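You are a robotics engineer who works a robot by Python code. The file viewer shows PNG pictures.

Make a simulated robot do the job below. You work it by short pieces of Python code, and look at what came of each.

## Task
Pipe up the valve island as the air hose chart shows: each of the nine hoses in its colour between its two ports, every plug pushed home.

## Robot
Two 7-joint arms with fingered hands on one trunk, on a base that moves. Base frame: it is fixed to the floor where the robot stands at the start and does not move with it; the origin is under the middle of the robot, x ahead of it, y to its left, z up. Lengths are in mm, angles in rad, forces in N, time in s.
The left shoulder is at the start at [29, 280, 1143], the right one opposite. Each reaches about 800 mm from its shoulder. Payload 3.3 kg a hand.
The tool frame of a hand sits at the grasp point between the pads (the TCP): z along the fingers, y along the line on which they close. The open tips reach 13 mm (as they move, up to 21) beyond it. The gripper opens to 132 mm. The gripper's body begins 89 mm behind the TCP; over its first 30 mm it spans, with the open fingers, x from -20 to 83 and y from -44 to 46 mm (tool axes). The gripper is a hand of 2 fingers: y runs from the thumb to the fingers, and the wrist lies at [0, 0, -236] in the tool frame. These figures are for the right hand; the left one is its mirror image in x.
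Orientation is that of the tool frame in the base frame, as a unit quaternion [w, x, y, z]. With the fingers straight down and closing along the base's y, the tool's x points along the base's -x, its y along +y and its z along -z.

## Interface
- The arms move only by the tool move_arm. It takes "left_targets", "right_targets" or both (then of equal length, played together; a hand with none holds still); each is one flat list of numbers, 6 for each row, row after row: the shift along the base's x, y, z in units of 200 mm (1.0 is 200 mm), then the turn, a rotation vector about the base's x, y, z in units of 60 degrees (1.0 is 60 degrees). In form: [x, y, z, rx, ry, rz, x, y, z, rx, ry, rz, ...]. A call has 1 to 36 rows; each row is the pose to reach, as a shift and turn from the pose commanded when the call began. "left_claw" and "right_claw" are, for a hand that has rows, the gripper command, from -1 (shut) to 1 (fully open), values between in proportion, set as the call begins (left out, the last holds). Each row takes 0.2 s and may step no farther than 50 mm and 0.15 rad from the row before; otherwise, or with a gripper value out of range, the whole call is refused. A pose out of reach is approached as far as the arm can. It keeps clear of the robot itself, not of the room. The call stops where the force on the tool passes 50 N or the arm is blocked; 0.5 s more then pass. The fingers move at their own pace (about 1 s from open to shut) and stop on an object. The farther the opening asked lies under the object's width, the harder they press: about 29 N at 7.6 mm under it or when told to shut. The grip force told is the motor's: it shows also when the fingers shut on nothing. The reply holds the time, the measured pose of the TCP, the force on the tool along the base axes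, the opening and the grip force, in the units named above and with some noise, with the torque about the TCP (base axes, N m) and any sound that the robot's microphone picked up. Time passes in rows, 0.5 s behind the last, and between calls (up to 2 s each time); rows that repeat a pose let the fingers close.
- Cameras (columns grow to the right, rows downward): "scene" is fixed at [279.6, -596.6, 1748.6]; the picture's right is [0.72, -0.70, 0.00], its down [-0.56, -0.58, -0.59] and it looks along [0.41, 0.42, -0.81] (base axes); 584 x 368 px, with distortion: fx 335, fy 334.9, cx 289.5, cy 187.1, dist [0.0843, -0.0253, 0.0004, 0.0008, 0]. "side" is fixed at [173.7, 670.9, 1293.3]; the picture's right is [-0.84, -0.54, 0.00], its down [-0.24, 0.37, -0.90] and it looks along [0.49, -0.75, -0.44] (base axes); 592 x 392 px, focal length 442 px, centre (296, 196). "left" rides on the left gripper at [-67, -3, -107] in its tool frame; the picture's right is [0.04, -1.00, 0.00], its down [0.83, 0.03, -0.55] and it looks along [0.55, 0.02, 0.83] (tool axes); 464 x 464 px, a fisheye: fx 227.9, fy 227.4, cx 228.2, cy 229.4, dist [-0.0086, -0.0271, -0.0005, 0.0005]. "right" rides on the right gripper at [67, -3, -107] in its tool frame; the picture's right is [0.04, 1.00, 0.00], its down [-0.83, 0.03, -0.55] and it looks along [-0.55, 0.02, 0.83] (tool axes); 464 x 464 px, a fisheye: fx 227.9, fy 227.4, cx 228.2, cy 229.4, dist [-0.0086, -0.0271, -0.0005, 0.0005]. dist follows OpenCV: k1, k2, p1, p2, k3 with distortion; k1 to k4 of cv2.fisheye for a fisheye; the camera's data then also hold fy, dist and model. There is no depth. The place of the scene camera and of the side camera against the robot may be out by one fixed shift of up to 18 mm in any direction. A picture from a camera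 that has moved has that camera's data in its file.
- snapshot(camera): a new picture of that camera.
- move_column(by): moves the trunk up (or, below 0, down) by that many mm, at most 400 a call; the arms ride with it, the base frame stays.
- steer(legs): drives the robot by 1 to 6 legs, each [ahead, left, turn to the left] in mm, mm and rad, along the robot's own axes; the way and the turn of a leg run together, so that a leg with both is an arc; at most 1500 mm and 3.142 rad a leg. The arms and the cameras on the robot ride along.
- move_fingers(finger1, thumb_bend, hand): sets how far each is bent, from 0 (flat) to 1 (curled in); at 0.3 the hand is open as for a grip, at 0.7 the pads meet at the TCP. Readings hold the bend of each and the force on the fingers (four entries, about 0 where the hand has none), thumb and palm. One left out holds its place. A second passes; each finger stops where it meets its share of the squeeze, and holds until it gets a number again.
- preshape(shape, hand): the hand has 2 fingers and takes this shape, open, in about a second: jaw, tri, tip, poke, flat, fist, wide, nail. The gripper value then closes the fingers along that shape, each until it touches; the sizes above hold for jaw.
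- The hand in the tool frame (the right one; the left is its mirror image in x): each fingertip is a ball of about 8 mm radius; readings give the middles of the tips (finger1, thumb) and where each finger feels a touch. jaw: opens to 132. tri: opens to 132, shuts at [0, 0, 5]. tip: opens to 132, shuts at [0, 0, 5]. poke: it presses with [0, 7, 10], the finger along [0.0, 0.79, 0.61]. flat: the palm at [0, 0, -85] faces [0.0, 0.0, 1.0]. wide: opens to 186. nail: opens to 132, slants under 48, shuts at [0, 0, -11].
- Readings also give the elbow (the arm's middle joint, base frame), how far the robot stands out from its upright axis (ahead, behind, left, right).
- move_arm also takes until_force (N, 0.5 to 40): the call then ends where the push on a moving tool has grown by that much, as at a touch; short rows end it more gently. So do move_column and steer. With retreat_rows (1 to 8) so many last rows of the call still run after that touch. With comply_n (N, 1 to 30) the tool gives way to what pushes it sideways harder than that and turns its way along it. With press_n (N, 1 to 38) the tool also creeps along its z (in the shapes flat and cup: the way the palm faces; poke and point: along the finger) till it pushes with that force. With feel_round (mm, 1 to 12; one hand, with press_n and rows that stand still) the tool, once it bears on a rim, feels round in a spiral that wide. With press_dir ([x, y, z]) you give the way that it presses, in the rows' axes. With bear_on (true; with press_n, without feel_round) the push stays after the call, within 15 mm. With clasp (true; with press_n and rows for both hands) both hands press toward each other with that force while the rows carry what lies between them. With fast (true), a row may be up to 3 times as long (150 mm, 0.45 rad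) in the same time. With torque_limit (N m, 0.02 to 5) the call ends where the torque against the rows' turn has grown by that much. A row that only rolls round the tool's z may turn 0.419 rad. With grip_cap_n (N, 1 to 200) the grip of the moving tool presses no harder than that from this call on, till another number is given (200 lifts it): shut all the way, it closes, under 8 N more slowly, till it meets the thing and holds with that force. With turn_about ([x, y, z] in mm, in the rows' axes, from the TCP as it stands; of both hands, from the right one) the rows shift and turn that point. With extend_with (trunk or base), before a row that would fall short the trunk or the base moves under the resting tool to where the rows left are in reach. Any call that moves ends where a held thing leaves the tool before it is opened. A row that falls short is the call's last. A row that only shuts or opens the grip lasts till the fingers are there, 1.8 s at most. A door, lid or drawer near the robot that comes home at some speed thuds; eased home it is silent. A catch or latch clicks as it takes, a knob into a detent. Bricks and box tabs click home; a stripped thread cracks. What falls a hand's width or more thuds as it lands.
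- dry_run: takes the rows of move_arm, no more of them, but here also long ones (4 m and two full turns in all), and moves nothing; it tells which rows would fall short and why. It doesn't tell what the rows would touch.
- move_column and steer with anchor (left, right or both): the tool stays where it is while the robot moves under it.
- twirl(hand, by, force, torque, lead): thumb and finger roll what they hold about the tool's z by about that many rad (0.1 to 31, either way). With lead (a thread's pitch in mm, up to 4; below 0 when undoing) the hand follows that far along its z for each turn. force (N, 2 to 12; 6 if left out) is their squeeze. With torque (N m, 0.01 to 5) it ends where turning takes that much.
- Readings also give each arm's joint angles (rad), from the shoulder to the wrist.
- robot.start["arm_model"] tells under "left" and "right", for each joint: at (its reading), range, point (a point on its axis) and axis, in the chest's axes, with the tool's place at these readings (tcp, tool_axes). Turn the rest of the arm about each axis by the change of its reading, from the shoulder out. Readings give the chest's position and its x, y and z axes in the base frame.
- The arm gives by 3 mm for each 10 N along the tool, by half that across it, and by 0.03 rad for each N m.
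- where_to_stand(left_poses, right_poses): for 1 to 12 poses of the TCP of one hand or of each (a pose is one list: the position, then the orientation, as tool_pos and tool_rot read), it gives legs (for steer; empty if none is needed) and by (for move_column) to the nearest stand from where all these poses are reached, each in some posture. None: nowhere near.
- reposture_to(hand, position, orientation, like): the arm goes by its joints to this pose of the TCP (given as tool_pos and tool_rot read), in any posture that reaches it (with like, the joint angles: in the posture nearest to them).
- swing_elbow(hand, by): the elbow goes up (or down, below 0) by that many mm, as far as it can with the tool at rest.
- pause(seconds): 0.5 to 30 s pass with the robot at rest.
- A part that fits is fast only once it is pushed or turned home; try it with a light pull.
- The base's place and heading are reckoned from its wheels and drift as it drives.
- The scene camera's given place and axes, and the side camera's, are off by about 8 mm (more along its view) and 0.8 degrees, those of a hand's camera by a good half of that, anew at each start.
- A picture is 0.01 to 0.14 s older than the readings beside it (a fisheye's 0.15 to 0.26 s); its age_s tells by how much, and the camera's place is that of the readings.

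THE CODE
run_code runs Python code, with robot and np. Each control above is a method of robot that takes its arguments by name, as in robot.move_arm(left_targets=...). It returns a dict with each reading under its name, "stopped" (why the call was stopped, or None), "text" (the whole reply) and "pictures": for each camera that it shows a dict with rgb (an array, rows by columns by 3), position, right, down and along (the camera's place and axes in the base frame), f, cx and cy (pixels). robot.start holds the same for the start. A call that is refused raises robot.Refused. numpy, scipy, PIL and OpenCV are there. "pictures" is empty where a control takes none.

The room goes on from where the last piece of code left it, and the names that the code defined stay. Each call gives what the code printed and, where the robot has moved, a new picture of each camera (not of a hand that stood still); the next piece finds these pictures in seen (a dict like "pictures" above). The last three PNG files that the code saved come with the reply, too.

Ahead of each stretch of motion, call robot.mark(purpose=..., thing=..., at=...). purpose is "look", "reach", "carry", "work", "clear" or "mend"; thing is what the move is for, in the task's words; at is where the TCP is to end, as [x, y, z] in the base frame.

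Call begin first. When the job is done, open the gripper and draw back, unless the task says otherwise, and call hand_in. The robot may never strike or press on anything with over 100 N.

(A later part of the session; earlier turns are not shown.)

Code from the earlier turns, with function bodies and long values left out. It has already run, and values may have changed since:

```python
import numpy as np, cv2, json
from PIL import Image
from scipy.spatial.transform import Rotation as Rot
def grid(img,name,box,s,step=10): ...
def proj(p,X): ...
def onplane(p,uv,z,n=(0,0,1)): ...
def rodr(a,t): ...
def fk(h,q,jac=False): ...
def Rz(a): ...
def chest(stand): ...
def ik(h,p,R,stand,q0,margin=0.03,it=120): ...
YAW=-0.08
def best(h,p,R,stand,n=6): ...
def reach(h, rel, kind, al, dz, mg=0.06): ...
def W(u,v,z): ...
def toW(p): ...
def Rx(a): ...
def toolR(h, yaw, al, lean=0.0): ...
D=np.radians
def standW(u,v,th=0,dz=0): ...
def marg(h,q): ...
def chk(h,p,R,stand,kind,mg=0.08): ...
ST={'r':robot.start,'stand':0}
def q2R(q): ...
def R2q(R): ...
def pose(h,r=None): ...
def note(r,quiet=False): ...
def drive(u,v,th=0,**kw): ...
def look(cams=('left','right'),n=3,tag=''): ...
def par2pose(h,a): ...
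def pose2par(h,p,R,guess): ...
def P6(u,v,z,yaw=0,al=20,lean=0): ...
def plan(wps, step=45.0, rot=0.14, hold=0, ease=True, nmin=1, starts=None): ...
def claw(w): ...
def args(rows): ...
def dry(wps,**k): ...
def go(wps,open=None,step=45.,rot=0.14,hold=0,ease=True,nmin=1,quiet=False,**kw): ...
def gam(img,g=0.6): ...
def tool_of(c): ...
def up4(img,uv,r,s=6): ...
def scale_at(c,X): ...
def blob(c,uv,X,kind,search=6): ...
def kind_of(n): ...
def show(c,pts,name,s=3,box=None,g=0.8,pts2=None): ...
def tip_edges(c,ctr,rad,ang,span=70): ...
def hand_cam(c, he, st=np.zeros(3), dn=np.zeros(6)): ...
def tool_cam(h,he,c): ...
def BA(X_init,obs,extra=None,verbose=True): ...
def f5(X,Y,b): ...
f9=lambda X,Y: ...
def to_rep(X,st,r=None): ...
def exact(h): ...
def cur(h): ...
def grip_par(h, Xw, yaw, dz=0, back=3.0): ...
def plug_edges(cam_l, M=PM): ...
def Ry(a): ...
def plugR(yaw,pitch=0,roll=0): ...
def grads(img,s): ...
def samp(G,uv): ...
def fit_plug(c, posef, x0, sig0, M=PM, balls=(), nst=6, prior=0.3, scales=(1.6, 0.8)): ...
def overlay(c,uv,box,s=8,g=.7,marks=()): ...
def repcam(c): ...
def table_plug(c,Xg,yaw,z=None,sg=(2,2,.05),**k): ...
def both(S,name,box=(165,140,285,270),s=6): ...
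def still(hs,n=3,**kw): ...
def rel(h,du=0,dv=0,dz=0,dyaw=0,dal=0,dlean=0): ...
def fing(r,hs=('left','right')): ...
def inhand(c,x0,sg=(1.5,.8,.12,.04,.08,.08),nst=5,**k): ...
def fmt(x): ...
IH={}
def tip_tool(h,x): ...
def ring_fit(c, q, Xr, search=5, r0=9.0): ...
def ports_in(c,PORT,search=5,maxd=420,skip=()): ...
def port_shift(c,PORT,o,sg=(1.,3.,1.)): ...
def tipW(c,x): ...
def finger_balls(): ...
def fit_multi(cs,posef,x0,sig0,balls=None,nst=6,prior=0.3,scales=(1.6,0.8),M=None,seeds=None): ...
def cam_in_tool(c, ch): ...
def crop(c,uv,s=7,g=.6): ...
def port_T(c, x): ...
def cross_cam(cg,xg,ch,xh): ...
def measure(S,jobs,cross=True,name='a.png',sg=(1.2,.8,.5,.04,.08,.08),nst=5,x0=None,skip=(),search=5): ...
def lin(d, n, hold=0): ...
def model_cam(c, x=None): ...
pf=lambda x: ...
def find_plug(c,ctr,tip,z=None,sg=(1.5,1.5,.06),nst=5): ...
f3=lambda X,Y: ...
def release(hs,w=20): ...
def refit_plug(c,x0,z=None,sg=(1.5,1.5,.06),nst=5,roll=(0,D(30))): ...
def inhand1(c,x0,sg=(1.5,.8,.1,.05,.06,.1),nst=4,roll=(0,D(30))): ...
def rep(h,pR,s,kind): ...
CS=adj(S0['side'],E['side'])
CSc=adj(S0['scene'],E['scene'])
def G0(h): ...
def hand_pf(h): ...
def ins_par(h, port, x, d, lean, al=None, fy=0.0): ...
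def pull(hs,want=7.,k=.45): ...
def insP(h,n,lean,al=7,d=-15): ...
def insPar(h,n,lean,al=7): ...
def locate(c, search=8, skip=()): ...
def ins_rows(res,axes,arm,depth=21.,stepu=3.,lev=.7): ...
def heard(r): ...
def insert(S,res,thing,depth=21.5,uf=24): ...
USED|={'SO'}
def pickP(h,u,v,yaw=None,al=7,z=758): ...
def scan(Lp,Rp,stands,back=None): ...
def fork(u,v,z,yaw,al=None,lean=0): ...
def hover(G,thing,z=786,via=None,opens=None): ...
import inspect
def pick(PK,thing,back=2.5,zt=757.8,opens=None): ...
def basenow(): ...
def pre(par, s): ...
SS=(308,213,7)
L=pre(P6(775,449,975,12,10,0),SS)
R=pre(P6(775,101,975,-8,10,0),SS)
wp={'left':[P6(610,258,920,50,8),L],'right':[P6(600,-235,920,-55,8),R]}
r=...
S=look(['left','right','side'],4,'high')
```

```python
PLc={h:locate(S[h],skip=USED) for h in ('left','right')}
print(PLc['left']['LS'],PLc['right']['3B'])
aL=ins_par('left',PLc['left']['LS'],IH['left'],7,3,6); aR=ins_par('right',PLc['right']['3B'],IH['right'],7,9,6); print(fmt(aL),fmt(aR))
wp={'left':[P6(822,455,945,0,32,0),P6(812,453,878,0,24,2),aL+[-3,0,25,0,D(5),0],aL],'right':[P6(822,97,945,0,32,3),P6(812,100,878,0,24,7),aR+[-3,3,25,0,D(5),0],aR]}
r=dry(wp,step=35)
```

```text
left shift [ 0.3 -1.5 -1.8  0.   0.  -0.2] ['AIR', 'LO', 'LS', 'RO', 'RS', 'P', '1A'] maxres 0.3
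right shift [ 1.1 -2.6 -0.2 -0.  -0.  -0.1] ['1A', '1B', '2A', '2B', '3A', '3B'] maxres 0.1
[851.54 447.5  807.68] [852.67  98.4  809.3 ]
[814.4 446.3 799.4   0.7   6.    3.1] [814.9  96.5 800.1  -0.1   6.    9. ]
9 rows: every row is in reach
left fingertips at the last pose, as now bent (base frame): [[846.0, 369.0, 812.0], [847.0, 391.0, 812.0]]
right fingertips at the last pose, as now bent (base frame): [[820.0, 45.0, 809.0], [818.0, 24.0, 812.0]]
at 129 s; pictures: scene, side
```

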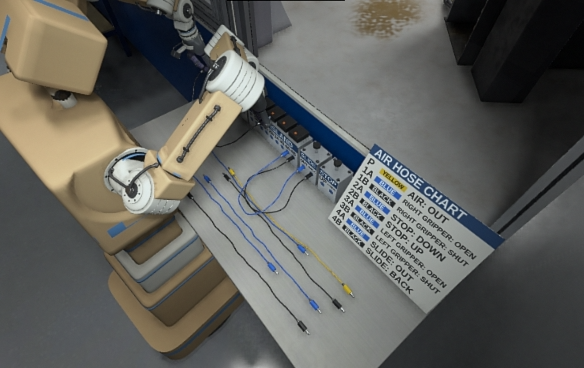

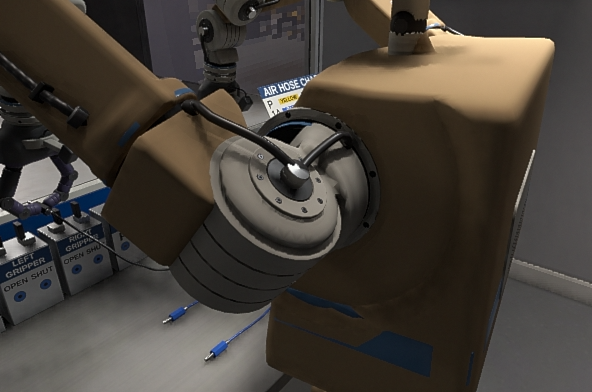

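```python
robot.mark(purpose='carry',thing='black hose for 3B to LEFT GRIPPER SHUT',at=W(*aL[:3]).round().tolist())
r=go(wp,step=35,hold=3); fing(r)
S=look(('left','right'),4,'pre')
res=measure(S,{'left':'LS','right':'3B'},cross=False,sg=(1.5,.6,.1,.04,.06,.08),skip=USED)
```

```text
t 132.0 stopped: None base [322.5, 185.9, 0.038] chest z 1134.8
  left W [815.  446.  800.7] F [-0.2 -0.7  0.1] T [0.0, -0.03, 0.0] open 6.1 gf 24.6 q [ 1.79  0.11 -2.21  1.03 -0.98  0.4   0.93]
  right W [815.3  97.5 799.2] F [ 0.3 -1.6  0. ] T [-0.03, 0.0, 0.03] open 3.6 gf 25.0 q [ 1.83 -0.02 -2.23  1.16 -1.15  0.29  1.3 ]
  >> ["left joints allow a turn about the tool's z of: [4.189, -2.618]", "right joints allow a turn about the tool's z of: [1.92, -4.363]"]
  left ff [21.0, 0.1, 0.0, 0.0, 20.7, 0.0] tips [[0.2, 9.8, -11.4], [0.3, -12.2, -11.9]] touch [[1.3, 4.8, -7.2], [1.5, -7.4, -7.9]] meanF [ 0.   0.2 -0.1]
  right ff [22.6, 0.0, 0.0, 0.1, 22.4, 0.0] tips [[0.2, 11.1, -11.6], [0.7, -9.8, -11.8]] touch [[-0.3, 6.1, -7.0], [0.1, -4.8, -7.4]] meanF [ 0.1  0.  -0.2]
left shift [-0.7 -2.1  0.5  0.1 -0.  -0.3] ['AIR', 'LO', 'LS', 'P', '1A'] maxres 0.2
right shift [-0.7 -1.9  0.  -0.  -0.   0.1] ['1A', '1B', '3A', '3B'] maxres 0.1
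left LS inhand [ 1.6  0.9  5.2 -0.3  2.5  2.1] -57 [(-57, [5.2, -0.3, 2.4]), (-57, [5.2, -0.2, 2.5]), (-57, [5.2, -0.3, 2.4]), (-57, [5.2, -0.3, 2.6])]
   port-tip [ 7.1 -0.1 -0.6] axis [0.9 8.5]
right 3B inhand [ 2.8  0.7  5.5 -0.5  2.8  1.2] -58 [(-58, [5.5, -0.4, 2.7]), (-58, [5.5, -0.4, 2.7]), (-58, [5.5, -0.4, 2.8]), (-58, [5.5, -0.4, 2.7])]
   port-tip [ 5.9  0.1 -0.2] axis [1.1 9.2]
at 132 s; pictures: scene, right, left, side, a.png
```

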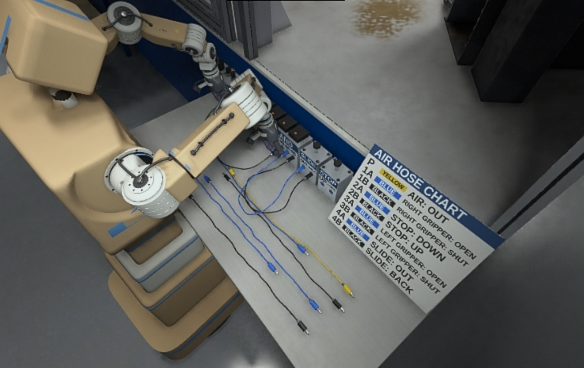

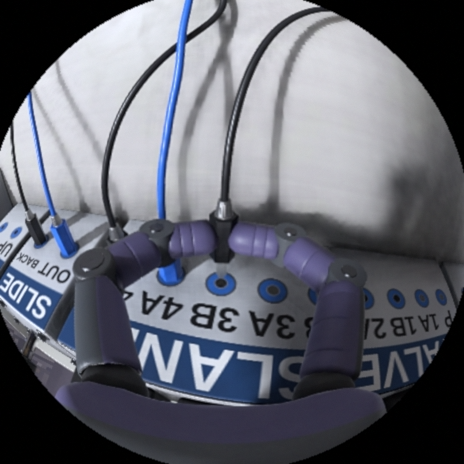

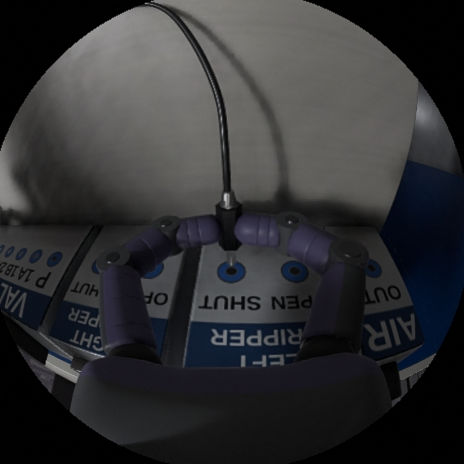

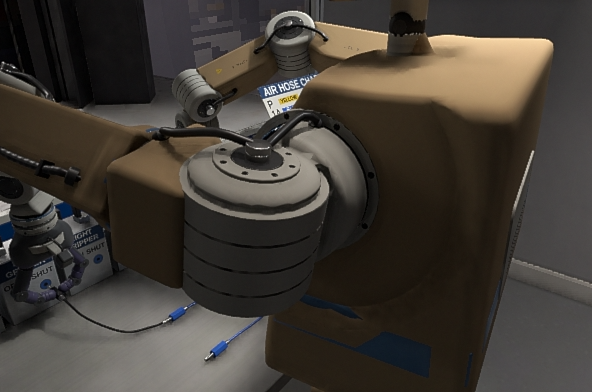

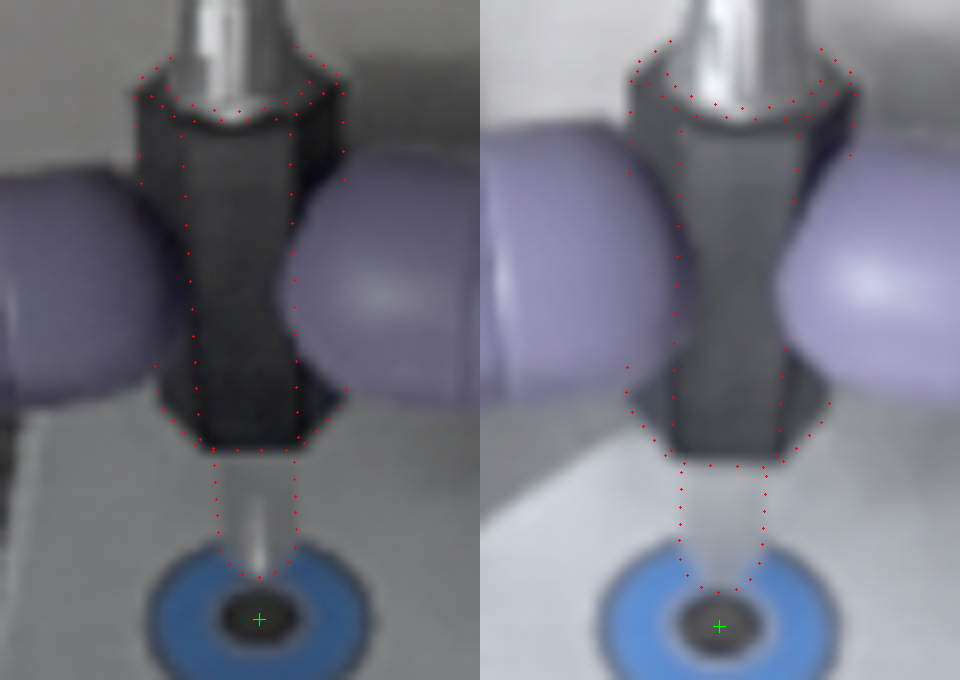

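```python
def ins_rows(res,axes,arm,depth=21.,stepu=3.,lev=.7,dal=None):
    out={h:max(0,min(e[0]-2.5,e[0]*.5)) for h,e in res.items()}
    n=int(np.ceil(max(res[h][0]+depth-u1 for h,u1 in out.items())/stepu)); a={}
    for h,u1 in out.items():
        de=D((dal or {}).get(h,0.))
        e=res[h]; up=np.r_[0,0,axes[h][2]-de]*(29+IH[h][0])*lev; rv=np.array([0,0,-axes[h][1]])+W(0,de,0)
        pts=[(np.array((u1*.6,e[1]*.7,e[2]*.7)),.7),(np.array((u1,e[1],e[2])),1.)]
        for k in range(n):
            u=u1+(e[0]+depth-u1)*(k+1)/n; pts.append((np.array((u,e[1],e[2]))+up*np.clip((u-e[0]-2.5)/9,0,1),1.))
        a[h+'_targets']=[float(x) for p,s in pts for x in np.r_[(W(*p)+arm[h]-Rot.from_rotvec(rv*s).apply(arm[h]))/200,rv*s/(np.pi/3)]]
    return a
def insert(S,res,thing,depth=21.5,uf=24,dal=None):
    axes={h:tipW(S[h],IH[h])[1] for h in res}; h0=list(res)[0]; arm={h:tool_of(S[h])[1]@tip_tool(h,IH[h])[0] for h in res}
    robot.mark(purpose='work',thing=thing,at=(exact(h0)[0]+W(*(res[h0]+[14.5,0,0]))).round().tolist())
    r=note(robot.move_arm(**ins_rows(res,axes,arm,depth,dal=dal),until_force=uf)); fing(r,list(res)); return r
r=insert(S,res,'black hose plugs into LEFT GRIPPER SHUT and 3B',dal={'left':2,'right':2})
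S2=look(('left','right'),3,'in')
res2=measure(S2,{'left':'LS','right':'3B'},cross=False,sg=(1.5,.6,.1,.04,.06,.08),skip=USED|{'LS','3B'})
```

```text
t 134.8 stopped: None base [322.4, 185.9, 0.038] chest z 1135.3
  left W [838.8 445.5 803.1] F [-16.4   1.8   1.5] T [0.02, -0.06, 0.01] open 5.4 gf 24.9 q [ 1.68 -0.13 -2.44  0.5  -1.    0.77  0.76]
  right W [838.3  98.7 802.5] F [-12.7   0.7   0.9] T [-0.07, -0.04, -0.02] open 3.6 gf 24.6 q [ 1.75 -0.16 -2.35  0.76 -1.19  0.52  1.09]
  >> ["left joints allow a turn about the tool's z of: [4.014, -2.269]", "right joints allow a turn about the tool's z of: [2.269, -4.189]", 'heard: snap, snap']
  left ff [22.5, 0.0, 0.0, 0.0, 24.4, 0.1] tips [[0.2, 9.8, -11.4], [0.3, -12.2, -11.9]] touch [[2.5, 4.9, -6.2], [0.9, -7.0, -6.9]] meanF None
  right ff [23.5, 0.0, 0.0, 0.0, 25.6, 0.0] tips [[0.2, 11.1, -11.6], [0.7, -9.8, -11.8]] touch [[-2.5, 5.7, -5.9], [-0.9, -5.3, -6.8]] meanF None
left shift [-0.7 -2.   0.2  0.  -0.  -0.4] ['AIR', 'RS'] maxres 0
right shift [ 0.1 -1.3 -0.2 -0.   0.  -0. ] ['1B', '2A'] maxres 0
left LS inhand [ 0.9  0.7  5.2 -2.2  0.5 -0.8] -26 [(-25, [5.3, -2.7, 9.6]), (-25, [5.3, -2.2, 0.5]), (-25, [5.3, -2.1, -0.1]), (-25, [5.3, -2.3, 1.0])]
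   port-tip [-16.1   1.6  -1.4] axis [-1.9  4.4]
right 3B inhand [ 4.   0.3  5.5 -2.9 11.6  0. ] -31 [(-31, [5.5, -3.0, 11.8]), (-27, [5.5, -0.5, 4.2]), (-27, [5.5, -0.5, 4.3]), (-27, [5.5, -0.4, 4.2])]
   port-tip [-16.9   0.9  -7.8] axis [-0.9 15.2]
at 135 s; pictures: scene, right, left, side, a.png
```

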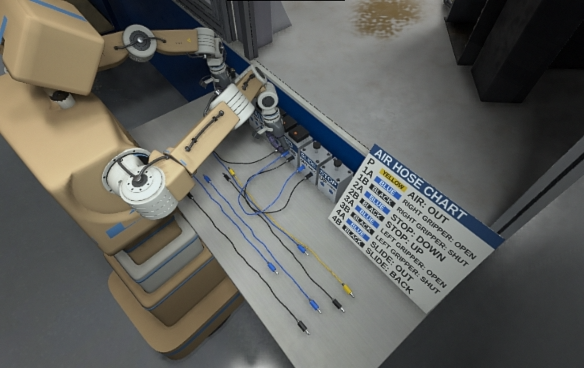

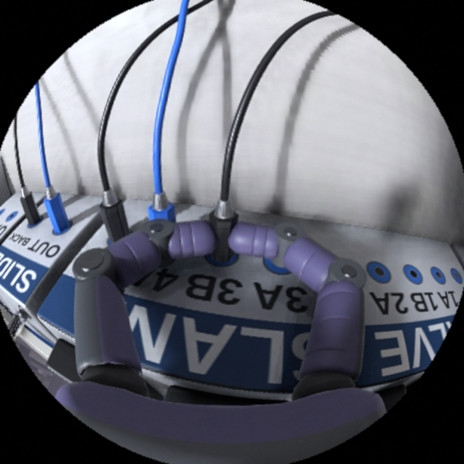

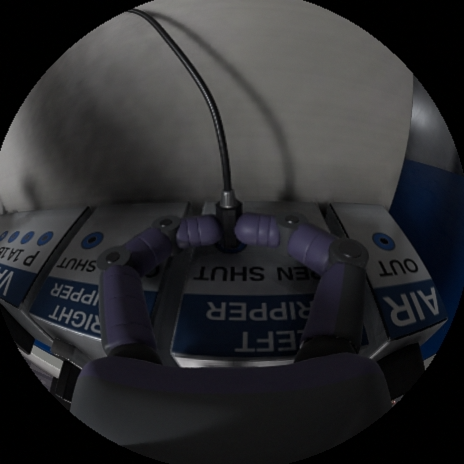

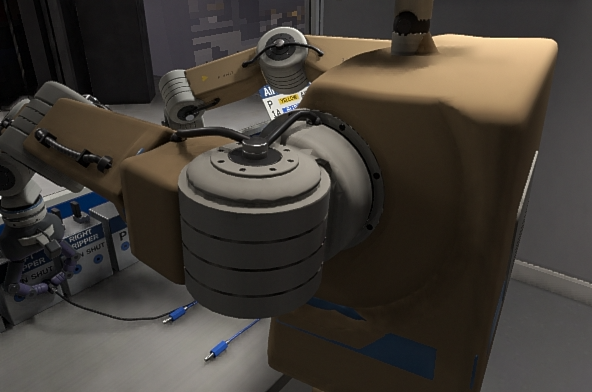

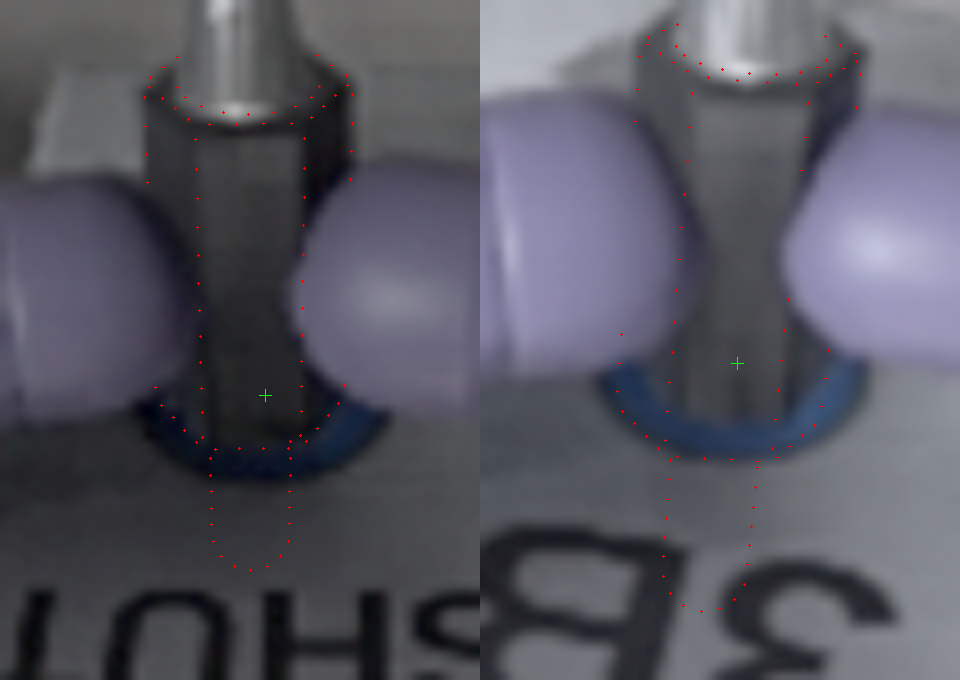

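```python
robot.mark(purpose='work',thing='light pull on the black plugs in LEFT GRIPPER SHUT and 3B',at=(exact('left')[0]+W(-8,0,0)).round().tolist())
ok=pull(['left','right'],k=.4); print(ok)
S=look(['side','scene'],4,'chk')
grid(gam(S['side']['rgb'],.6),'a.png',(100,270,300,380),5)
grid(gam(S['scene']['rgb'],.8),'b.png',(170,140,360,340),5)
```

```text
left pull cmd -9.4 F [ 7.6 -0.1 -0.6] moved [ 0.2  0.  -0.4] grip 25.1 []
right pull cmd -7.9 F [2.2 1.2 0.3] moved [-1.5  0.3  0.5] grip 25.3 []
False
at 136 s; pictures: scene, side, a.png, b.png
```

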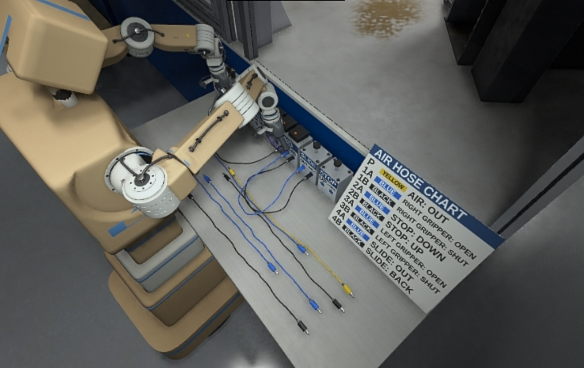

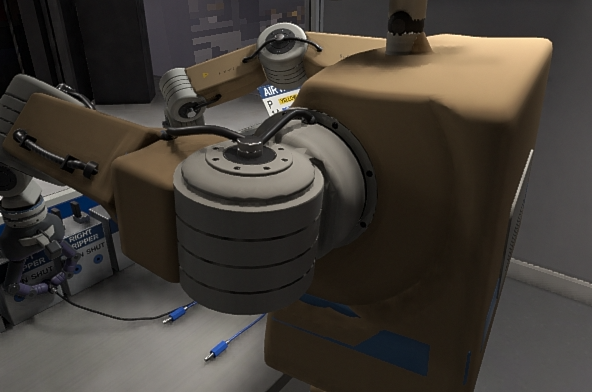

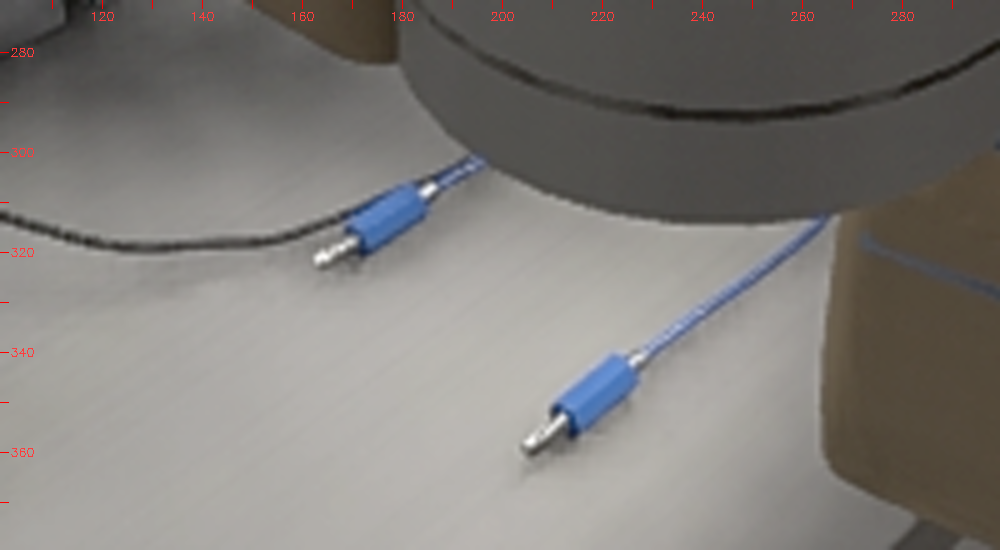

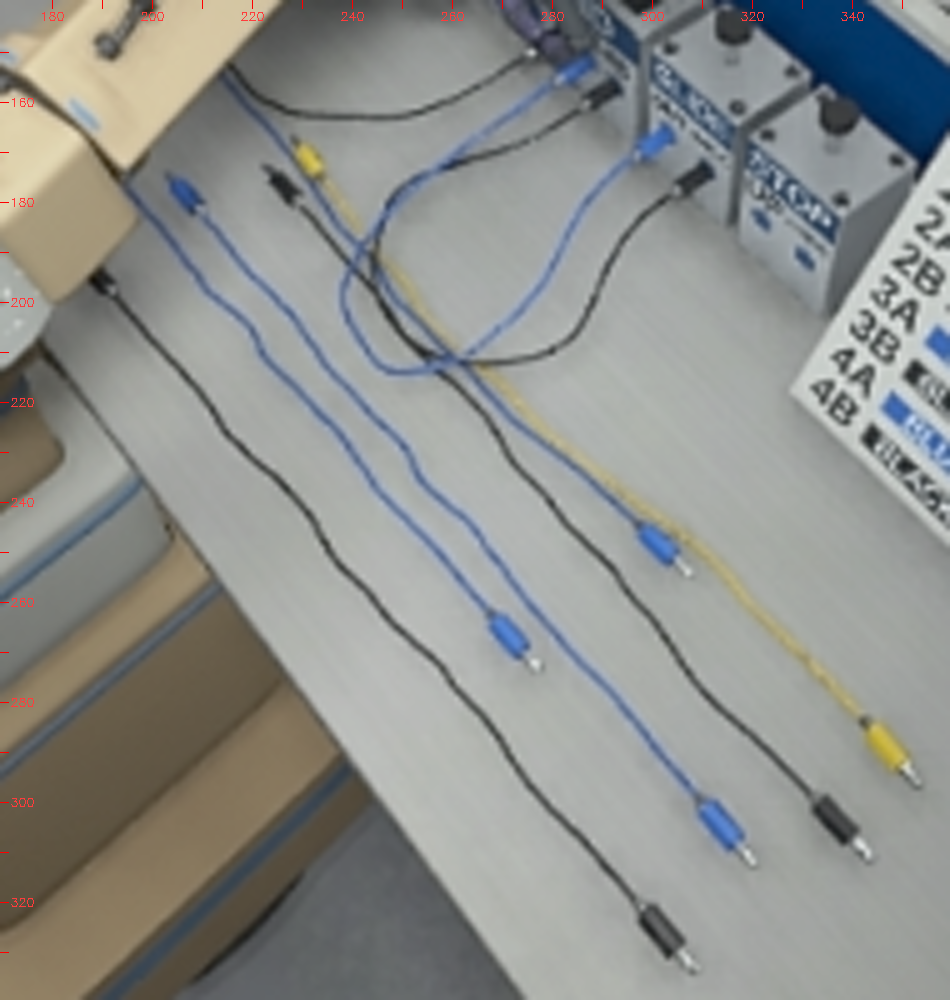

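```python
ok=pull(['right'],k=.42); print(ok)
r=ST['r']; print(toW(r['left_contact_force']).round(1), fmt(cur('left')), fmt(cur('right')))
S=look(['side','scene'],6,'chk')
print(type(CS),type(CSc))
for nm,cam,pts in [('side',CS,[(177,313.5),(164,321.5),(110,315),(130,319),(150,318),(160,315.5),(170,311),(180,307)]),('scene',CSc,[(301,248),(307,254),(298,241),(304,246),(310,251),(226,177),(231,171.5),(216,153),(222,160),(232,163)])]:
    print(nm,[toW(onplane(cam,np.array([p],float),766 if i<2 else 762)[0])[:2].round(0).tolist() for i,p in enumerate(pts)])
```

```text
right pull cmd -2.0 F [10.6  0.3 -0.7] moved [ 1.2 -0.5 -0.7] grip 24.9 []
True
[ 7.9  0.8 -1.8] [837.4 445.5 803.3  -0.1   4.2   3. ] [836.8  98.1 802.9  -0.5   4.    9. ]
<class 'dict'> <class 'dict'>
side [[657.0, 329.0], [658.0, 355.0], [750.0, 398.0], [713.0, 383.0], [688.0, 361.0], [680.0, 347.0], [676.0, 329.0], [670.0, 312.0]]
scene [[656.0, -244.0], [657.0, -271.0], [665.0, -218.0], [669.0, -243.0], [672.0, -268.0], [630.0, 145.0], [658.0, 155.0], [664.0, 266.0], [663.0, 222.0], [683.0, 186.0]]
at 136 s; pictures: scene, side
```

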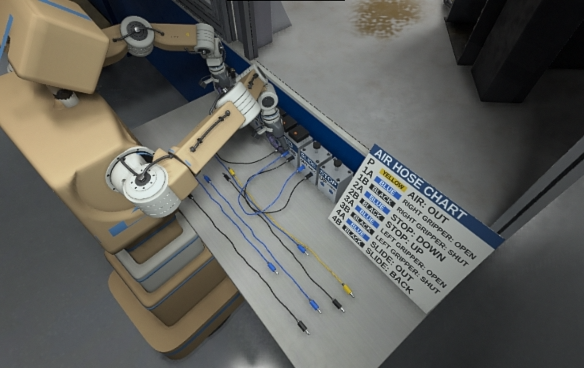

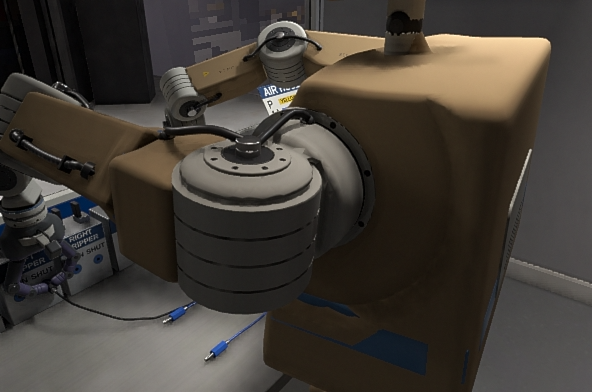

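```python
USED|={'LS','3B'}
scan((656,329),(655,-245),[(240,140,0),(250,150,0),(260,150,0),(230,120,0),(260,170,0),(260,150,-5),(250,130,5)],back=570)
SS=(250,145,0)
L=pre(fork(656,327,850,88),SS); R=pre(fork(655,-243,850,-88),SS); print(fmt(L),fmt(R))
l=cur('left'); r_=cur('right')
wp={'left':[l+[-8,1,22,0,0,0],l+[-35,0,60,D(5),D(2),0],P6(750,440,875,45,7,0),L],'right':[r_+[-8,5,22,0,0,0],r_+[-35,8,60,D(-5),D(2),0],P6(770,10,885,-45,7,3),R]}
r=dry(wp)
```

```text
(240, 140, 0) L  0.0 el1.42 j2  0.18 j5 -1.23 j7  2.81 | R  0.0 el1.54 j2  0.65 j5 -1.05 j7  2.45 || back  0.0 el2.08 j2  0.26 j5 -1.18 j7  2.89 |  0.0 el2.14 j2  0.88 j5 -1.18 j7  2.37
(250, 150, 0) L  0.0 el1.45 j2  0.17 j5 -1.25 j7  2.86 | R  0.0 el1.59 j2  0.69 j5 -1.04 j7  2.44 || back  0.0 el2.09 j2  0.27 j5 -1.35 j7  2.92 |  0.0 el2.17 j2  0.93 j5 -1.20 j7  2.35
(260, 150, 0) L  0.0 el1.51 j2  0.19 j5 -1.27 j7  2.90 | R  0.0 el1.64 j2  0.71 j5 -1.04 j7  2.46 || back  4.5 el2.12 j2  0.29 j5 -1.39 j7  2.92 |  0.0 el2.22 j2  0.95 j5 -1.21 j7  2.37
(230, 120, 0) L  0.0 el1.41 j2  0.20 j5 -1.16 j7  2.79 | R  0.0 el1.50 j2  0.58 j5 -1.06 j7  2.48 || back  0.0 el2.07 j2  0.31 j5 -1.14 j7  2.82 |  0.0 el2.12 j2  0.80 j5 -1.16 j7  2.42
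(260, 170, 0) L  0.0 el1.47 j2  0.12 j5 -1.26 j7  2.92 | R  0.0 el1.61 j2  0.75 j5 -1.03 j7  2.40 || back  7.1 el2.06 j2  0.23 j5 -1.39 j7  2.92 |  0.0 el2.19 j2  1.02 j5 -1.24 j7  2.27
(260, 150, -5) L  3.4 el1.61 j2  0.34 j5 -1.39 j7  2.92 | R  0.0 el1.50 j2  0.57 j5 -1.04 j7  2.41 || back 16.2 el2.18 j2  0.42 j5 -1.39 j7  2.92 |  0.0 el2.11 j2  0.80 j5 -1.15 j7  2.33
(250, 130, 5) L  0.0 el1.33 j2  0.10 j5 -1.26 j7  2.72 | R  0.0 el1.73 j2  0.80 j5 -1.05 j7  2.55 || back  0.0 el2.03 j2  0.21 j5 -1.19 j7  2.81 |  0.0 el2.31 j2  1.01 j5 -1.25 j7  2.48
[688.4 441.  850.   94.8   7.    0. ] [ 754.8 -127.9  850.   -81.2    7.     0. ]
14 rows: every row is in reach
left fingertips at the last pose, as now bent (base frame): [[727.0, 384.0, 861.0], [705.0, 383.0, 862.0]]
right fingertips at the last pose, as now bent (base frame): [[748.0, -185.0, 861.0], [727.0, -187.0, 861.0]]
at 136 s; pictures: scene, side
```

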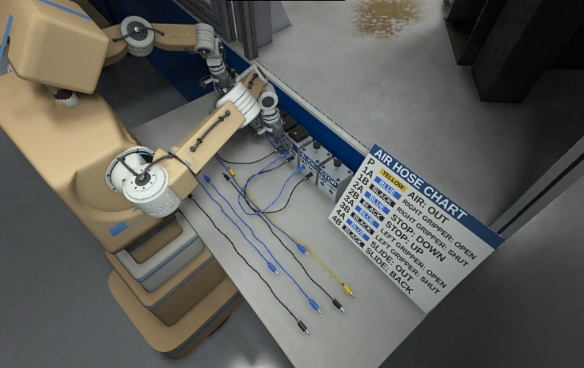

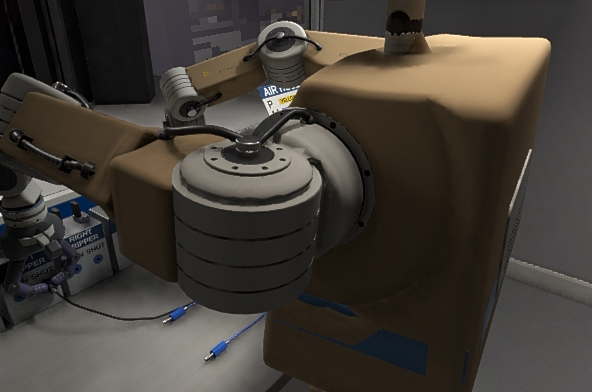

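```python
SS=(248,135,5)
L=pre(fork(656,327,850,88),SS); R=pre(fork(655,-243,850,-88),SS)
wp['left'][-1]=L; wp['right'][-1]=R
r=dry(wp)
robot.mark(purpose='clear',thing='black hose plugs in LEFT GRIPPER SHUT and 3B',at=W(*L[:3]).round().tolist())
r=release(['left','right'],18.5); print(r['stopped'],[ (r[h+'_grip_width'],toW(r[h+'_contact_force']).round(1),r.get(h+'_touch')) for h in ('left','right')])
r=go(wp)
if r['stopped'] is None:
    robot.mark(purpose='reach',thing='blue hose for 3A to LEFT GRIPPER OPEN',at=W(656,327,850).round().tolist())
    r=drive(248,135,D(5))
print(basenow(),fmt(cur('left')),fmt(cur('right')))
```

```text
14 rows: every row is in reach
left fingertips at the last pose, as now bent (base frame): [[745.0, 357.0, 861.0], [723.0, 359.0, 862.0]]
right fingertips at the last pose, as now bent (base frame): [[717.0, -211.0, 861.0], [696.0, -211.0, 861.0]]
None [(18.4, array([ 0.2, -0.3, -0.7]), None), (19.3, array([-0.2,  1.3,  2. ]), [None, [0.9, -26.7, -4.7]])]
t 142.3 stopped: None base [322.5, 185.9, 0.038] chest z 1136.6
  left W [707.  416.7 848.8] F [ 0.8  0.6 -0.4] T [0.0, 0.02, 0.02] open 18.3 gf 0.1 q [ 1.92  0.12 -2.    1.52 -1.32  0.29  2.81]
  right W [ 723.2 -154.4  848.3] F [ 0.1 -0.1 -0.8] T [-0.01, 0.03, 0.03] open 19.4 gf 0.0 q [ 2.12  0.88 -2.26  1.88 -1.31  0.14  2.54]
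  >> ["left joints allow a turn about the tool's z of: [6.109, -0.175]", "right joints allow a turn about the tool's z of: [0.349, -5.585]"]
t 143.9 stopped: None base [258.9, 114.5, 0.011] chest z 1135.7
  left W [655.1 327.7 850.1] F [-0.3 -0.6 -0.4] T [0.01, 0.01, 0.03] open 18.3 gf 0.1 q [ 1.92  0.11 -2.    1.52 -1.31  0.29  2.81]
  right W [ 652.2 -243.   849.3] F [0.6 0.4 0.2] T [0.0, 0.01, 0.04] open 19.4 gf 0.1 q [ 2.12  0.88 -2.26  1.88 -1.31  0.14  2.54]
[248.92 134.82   0.09] [653.  327.4 850.3  87.7   7.5  -0.2] [ 651.6 -243.5  849.8  -88.2    6.8   -0.1]
at 144 s; pictures: scene, right, left, side
```

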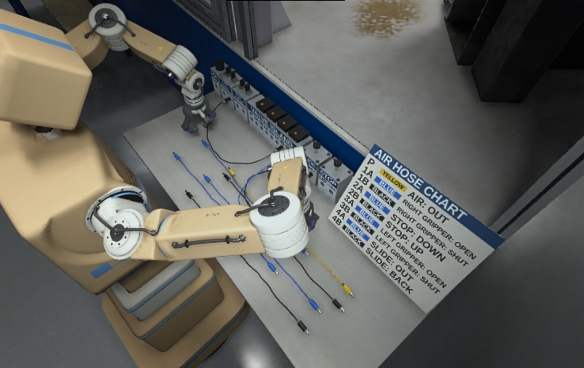

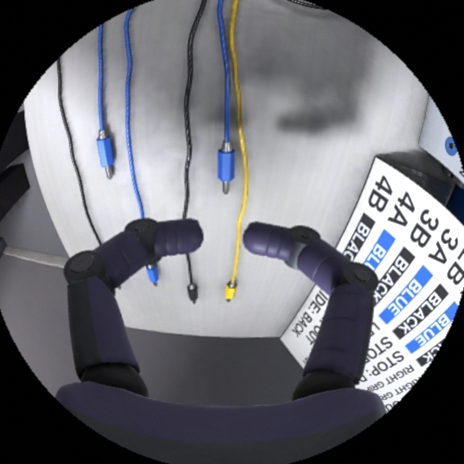

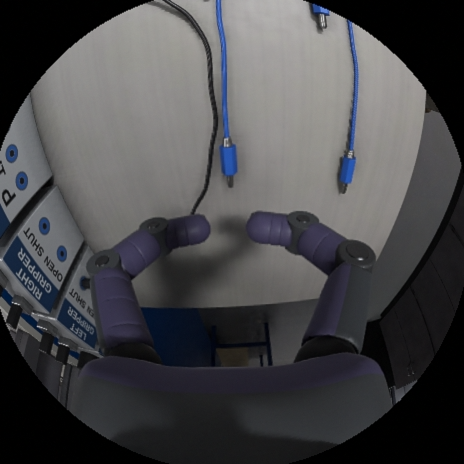

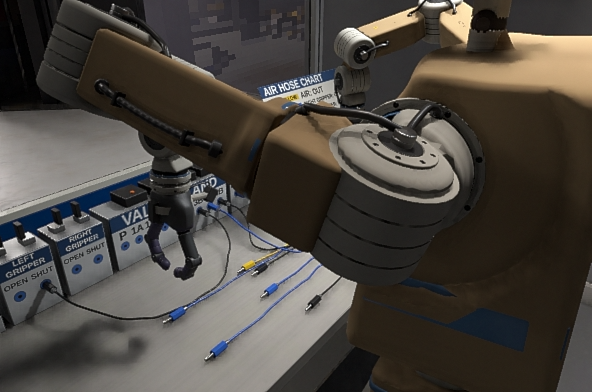

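```python
S=look(('left','right'),5,'hi'); PK={}; ims=[]
PK['left'],im=find_plug(S['left'],np.array([[229.,160]]),np.array([[230.,186]])); ims.append(im)
PK['right'],im=find_plug(S['right'],np.array([[226.,165]]),np.array([[226.,192]])); ims.append(im)
Image.fromarray(np.hstack(ims)).save('a.png')
def topview(c,ctr,half=(60,60),s=6,z=762.,g=.7):
    # table plane seen from above: up = +u, left = +v
    q=repcam(c) if c['cam'] in ('left','right') else (CS if c['cam']=='side' else CSc)
    us=ctr[0]+half[0]-(np.arange(int(2*half[0]*s))+.5)/s; vs=ctr[1]+half[1]-(np.arange(int(2*half[1]*s))+.5)/s
    U,V=np.meshgrid(us,vs,indexing='ij'); X=np.stack([U,V,np.full_like(U,z)],-1).reshape(-1,3)@Rz(YAW).T
    uv=proj(q,X).reshape(U.shape+(2,)).astype(np.float32)
    im=cv2.remap(gam(c['rgb'],g),uv[...,0],uv[...,1],cv2.INTER_CUBIC).copy()
    st=10 if half[0]<=80 else 50
    for u in range(int(np.ceil((ctr[0]-half[0])/st))*st,int(ctr[0]+half[0]),st):
        y=int((ctr[0]+half[0]-u)*s); cv2.line(im,(0,y),(10,y),(255,0,0),1); cv2.putText(im,str(u),(12,y+4),0,.4,(255,0,0),1)
    for v in range(int(np.ceil((ctr[1]-half[1])/st))*st,int(ctr[1]+half[1]),st):
        x=int((ctr[1]+half[1]-v)*s); cv2.line(im,(x,0),(x,10),(255,0,0),1); cv2.putText(im,str(v),(x-14,22),0,.4,(255,0,0),1)
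    return im
print(W(100,0,0),Rz(YAW)@[100,0,0])
Image.fromarray(np.hstack([topview(S[h],PK[h][:2],(45,50),6) for h in ('left','right')])).save('b.png')
```

```text
left plug [651.5 327.9] yaw,roll [88.1  3.3] -68 [-68, -67] from [651.  329.3] 87.3
right plug [ 653.3 -245.6] yaw,roll [-86.5  -1.4] -89 [-89, -87] from [ 653.6 -246.3] -85.8
[99.68 -7.99  0.  ] [99.68 -7.99  0.  ]
at 144 s; pictures: a.png, b.png
```

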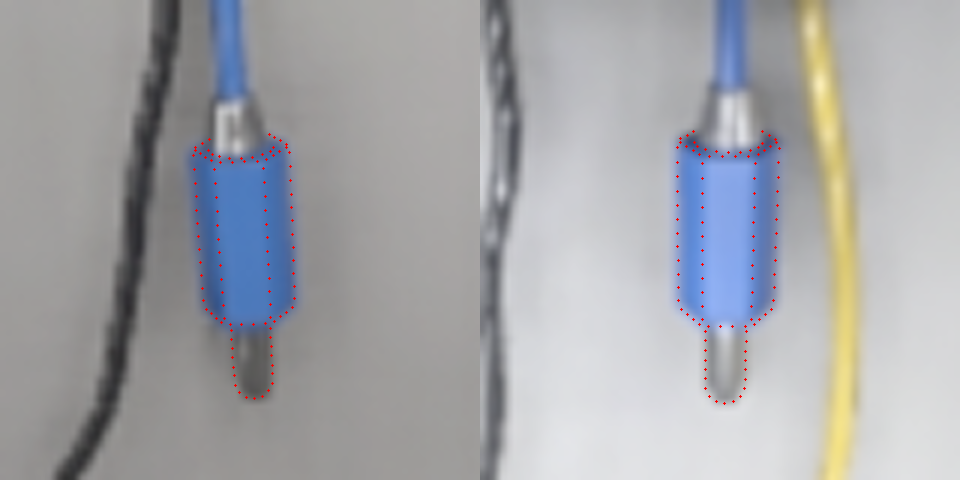

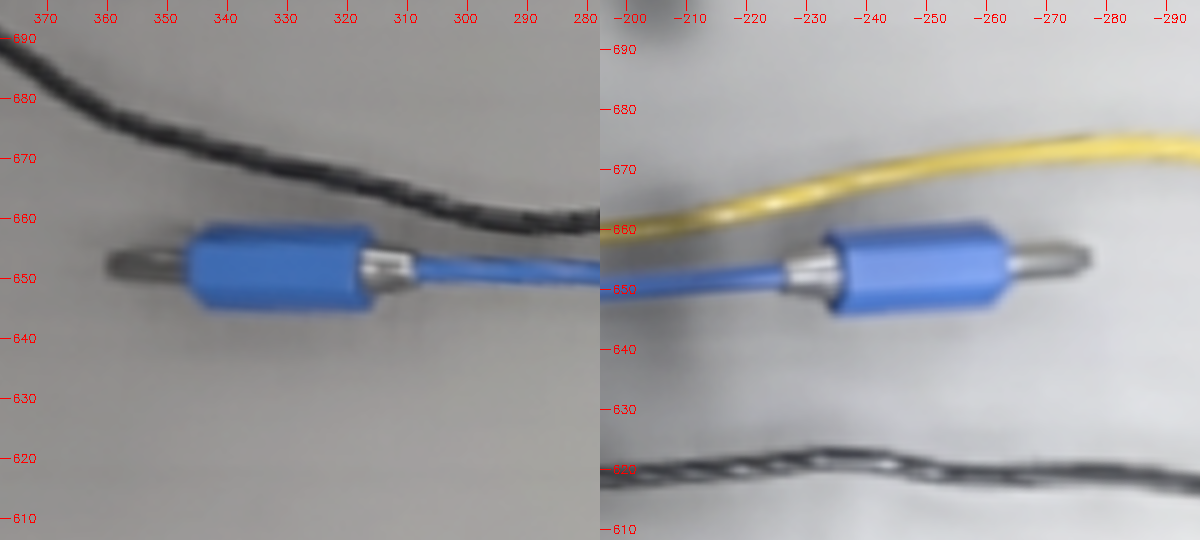

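```python
G={h:(PK[h][0]-1.5,PK[h][1],np.degrees(PK[h][2])) for h in PK}
S,PK=hover(G,'blue hose for 3A to LEFT GRIPPER OPEN',opens={'left':18.3,'right':19.3})
Image.fromarray(np.hstack([topview(S[h],PK[h][:2],(35,45),6) for h in ('left','right')])).save('b.png')
fing(ST['r'])
```

```text
3 rows: every row is in reach
left fingertips at the last pose, as now bent (base frame): [[692.0, 272.0, 796.0], [657.0, 276.0, 796.0]]
right fingertips at the last pose, as now bent (base frame): [[649.0, -295.0, 796.0], [613.0, -294.0, 796.0]]
t 145.3 stopped: None base [259.2, 114.8, 0.011] chest z 1134.7
  left W [650.6 329.2 784.8] F [-0.4  0.9 -0.1] T [0.0, -0.01, -0.02] open 18.3 gf 0.1 q [ 1.78  0.11 -2.05  1.48 -1.24  0.16  2.82]
  right W [ 653.7 -243.7  784.7] F [-0.1 -0.   0.5] T [0.0, -0.02, 0.0] open 19.8 gf 0.1 q [ 1.92  0.88 -2.24  1.82 -1.2   0.01  2.48]
  >> ["left joints allow a turn about the tool's z of: [5.934, -0.175]", "right joints allow a turn about the tool's z of: [0.524, -5.411]"]
left plug [653.8 330.1] yaw,roll [89.8  1.1] -59 [-59, -57] from [650.  327.9] 88.1
right plug [ 655.8 -242. ] yaw,roll [-86.7  -0.1] -77 [-77, -75] from [ 651.8 -245.6] -86.5
  left ff [0.0, 0.0, 0.0, 0.1, 0.0, 0.0] tips [[0.3, 16.6, -11.4], [0.0, -17.9, -10.7]] touch None meanF [-0.  -0.3 -0.4]
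  right ff [0.1, 0.0, 0.1, 0.1, 0.0, 0.0] tips [[0.0, 18.5, -11.5], [-0.3, -17.7, -10.8]] touch None meanF [ 0.   0.2 -0.1]
at 145 s; pictures: scene, right, left, side, a.png, b.png
```

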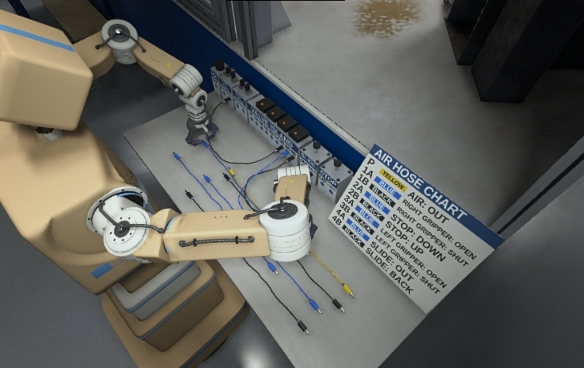

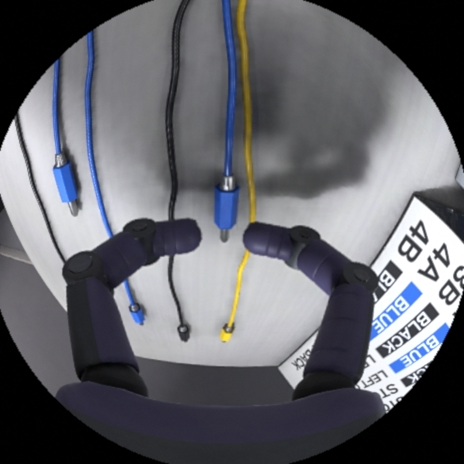

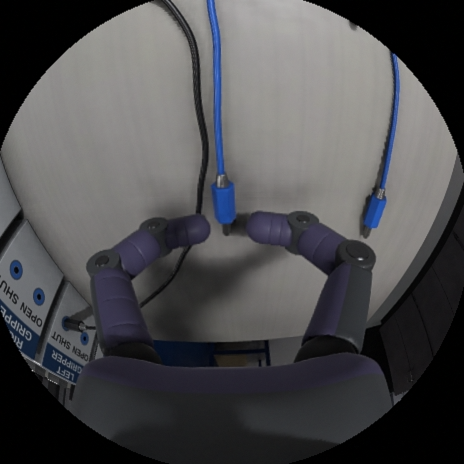

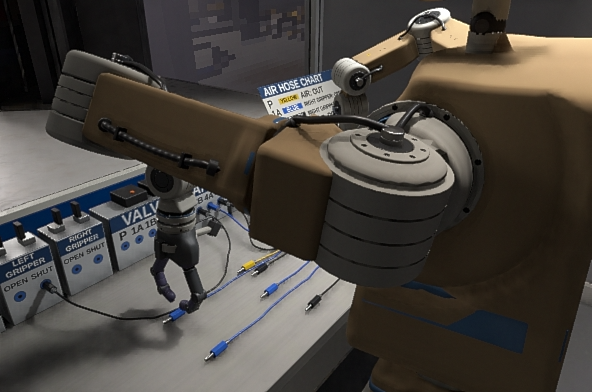

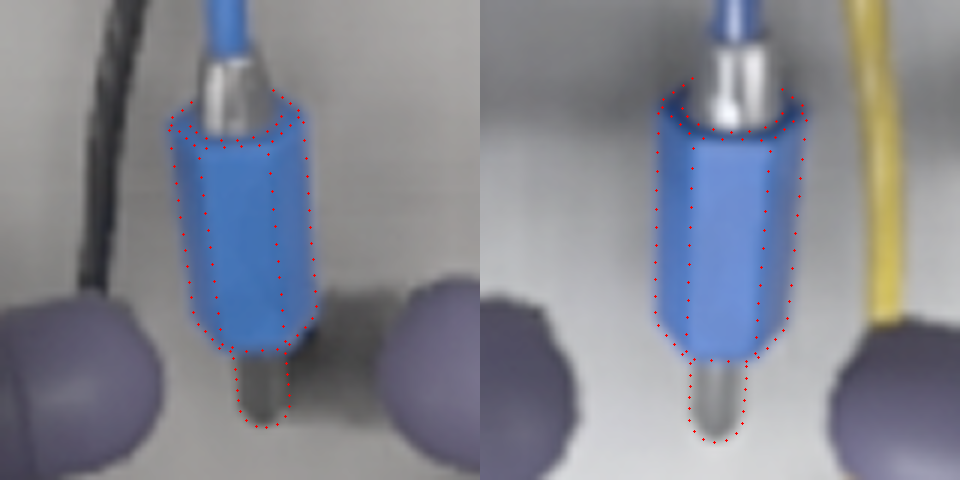

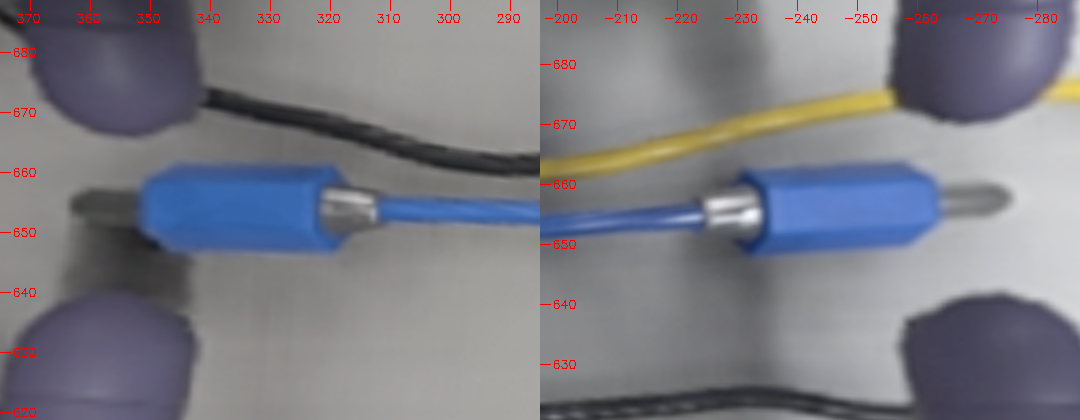

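```python
def pick(PK,thing,back=2.5,zt=757.8,opens=None,shift=None):
    wp={}
    for h,x in PK.items():
        d=np.array([np.cos(x[2]),np.sin(x[2])]); p=x[:2]-back*d; y=np.degrees(x[2])
        if shift is None: wp[h]=[fork(p[0],p[1],zt+8,y),fork(p[0],p[1],zt,y)]
        else:
            n=np.array([d[1],-d[0]]); n*=np.sign(n[0]); s=shift.get(h,0.)   # n: across the plug, toward +u
            wp[h]=[fork(*(p+n*s*k),z,y) for k,z in ((.13,zt+12),(.25,zt+5.2),(.9,zt+4),(1.,zt))]
    h0=list(PK)[0]; robot.mark(purpose='reach',thing=thing,at=W(*wp[h0][-1][:3]).round().tolist())
    r=go(wp,step=9 if shift is None else 5.5,rot=.1,quiet=True,open=opens); print('down',r['stopped'])
    for h in PK: print(' ',h,fmt(cur(h)),toW(r[h+'_contact_force']).round(1),r.get(h+'_touch'))
    r=still(list(PK),4,**{h+'_claw':-1 for h in PK},grip_cap_n=5,press_n=3,press_dir=[0,0,-1]); fing(r,list(PK))
    S=look(list(PK),3,'shut'); ims=[]
    for h in PK:
        z=cur(h)[2]; IH[h],im=inhand1(S[h],[2,0,6.5,0,0],sg=(1.5,.8,1.2,.05,.06,.1)); ims.append(im); print('   tcp z',round(z,1))
    Image.fromarray(np.hstack(ims)).save('a.png'); return S
S=pick(PK,'blue hose for 3A to LEFT GRIPPER OPEN',back=2.7,shift={'left':-9.5,'right':-10})
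```

```text
down None
  left [645.3 329.5 758.2  89.8   6.8   0.3] [ 0.8 -0.8  3.3] None
  right [ 644.2 -242.3  759.8  -86.3    7.2   -0.2] [-0.3 -1.   3.9] None
t 149.7 stopped: None base [259.2, 114.8, 0.011] chest z 1137.8
  left W [644.6 328.2 757.5] F [-0.8  0.3  3.1] T [0.0, -0.01, 0.02] open 10.0 gf 5.4 q [ 1.7   0.1  -2.07  1.46 -1.2   0.09  2.84]
  right W [ 644.4 -242.4  760.3] F [ 0.1 -0.2  2.2] T [0.05, 0.01, 0.01] open 8.6 gf 5.0 q [ 1.8   0.89 -2.19  1.81 -1.18 -0.08  2.48]
  >> ["left joints allow a turn about the tool's z of: [6.109, -0.175]", "right joints allow a turn about the tool's z of: [0.524, -5.585]"]
  left ff [3.6, 0.0, 0.1, 0.1, 4.7, 0.0] tips [[0.2, 12.2, -10.7], [-0.4, -12.7, -11.8]] touch [[-1.0, 7.2, -8.2], [-0.5, -6.8, -8.1]] meanF [-0.4  0.6  3.2]
  right ff [4.0, 0.1, 0.1, 0.0, 3.8, 0.0] tips [[0.1, 10.8, -10.7], [0.6, -13.5, -12.2]] touch [[-0.3, 5.6, -8.2], [-0.5, -7.0, -7.6]] meanF [0.1 0.1 2.2]
left inhand [ 2.8  0.1  7.2  1.9 -6.   0.8] [-49, -39]
   tcp z 758.0
right inhand [ 2.7 -1.1  6.3 -0.7 -7.1  1.8] [-50, -38]
   tcp z 759.8
at 150 s; pictures: scene, right, left, side, a.png
```

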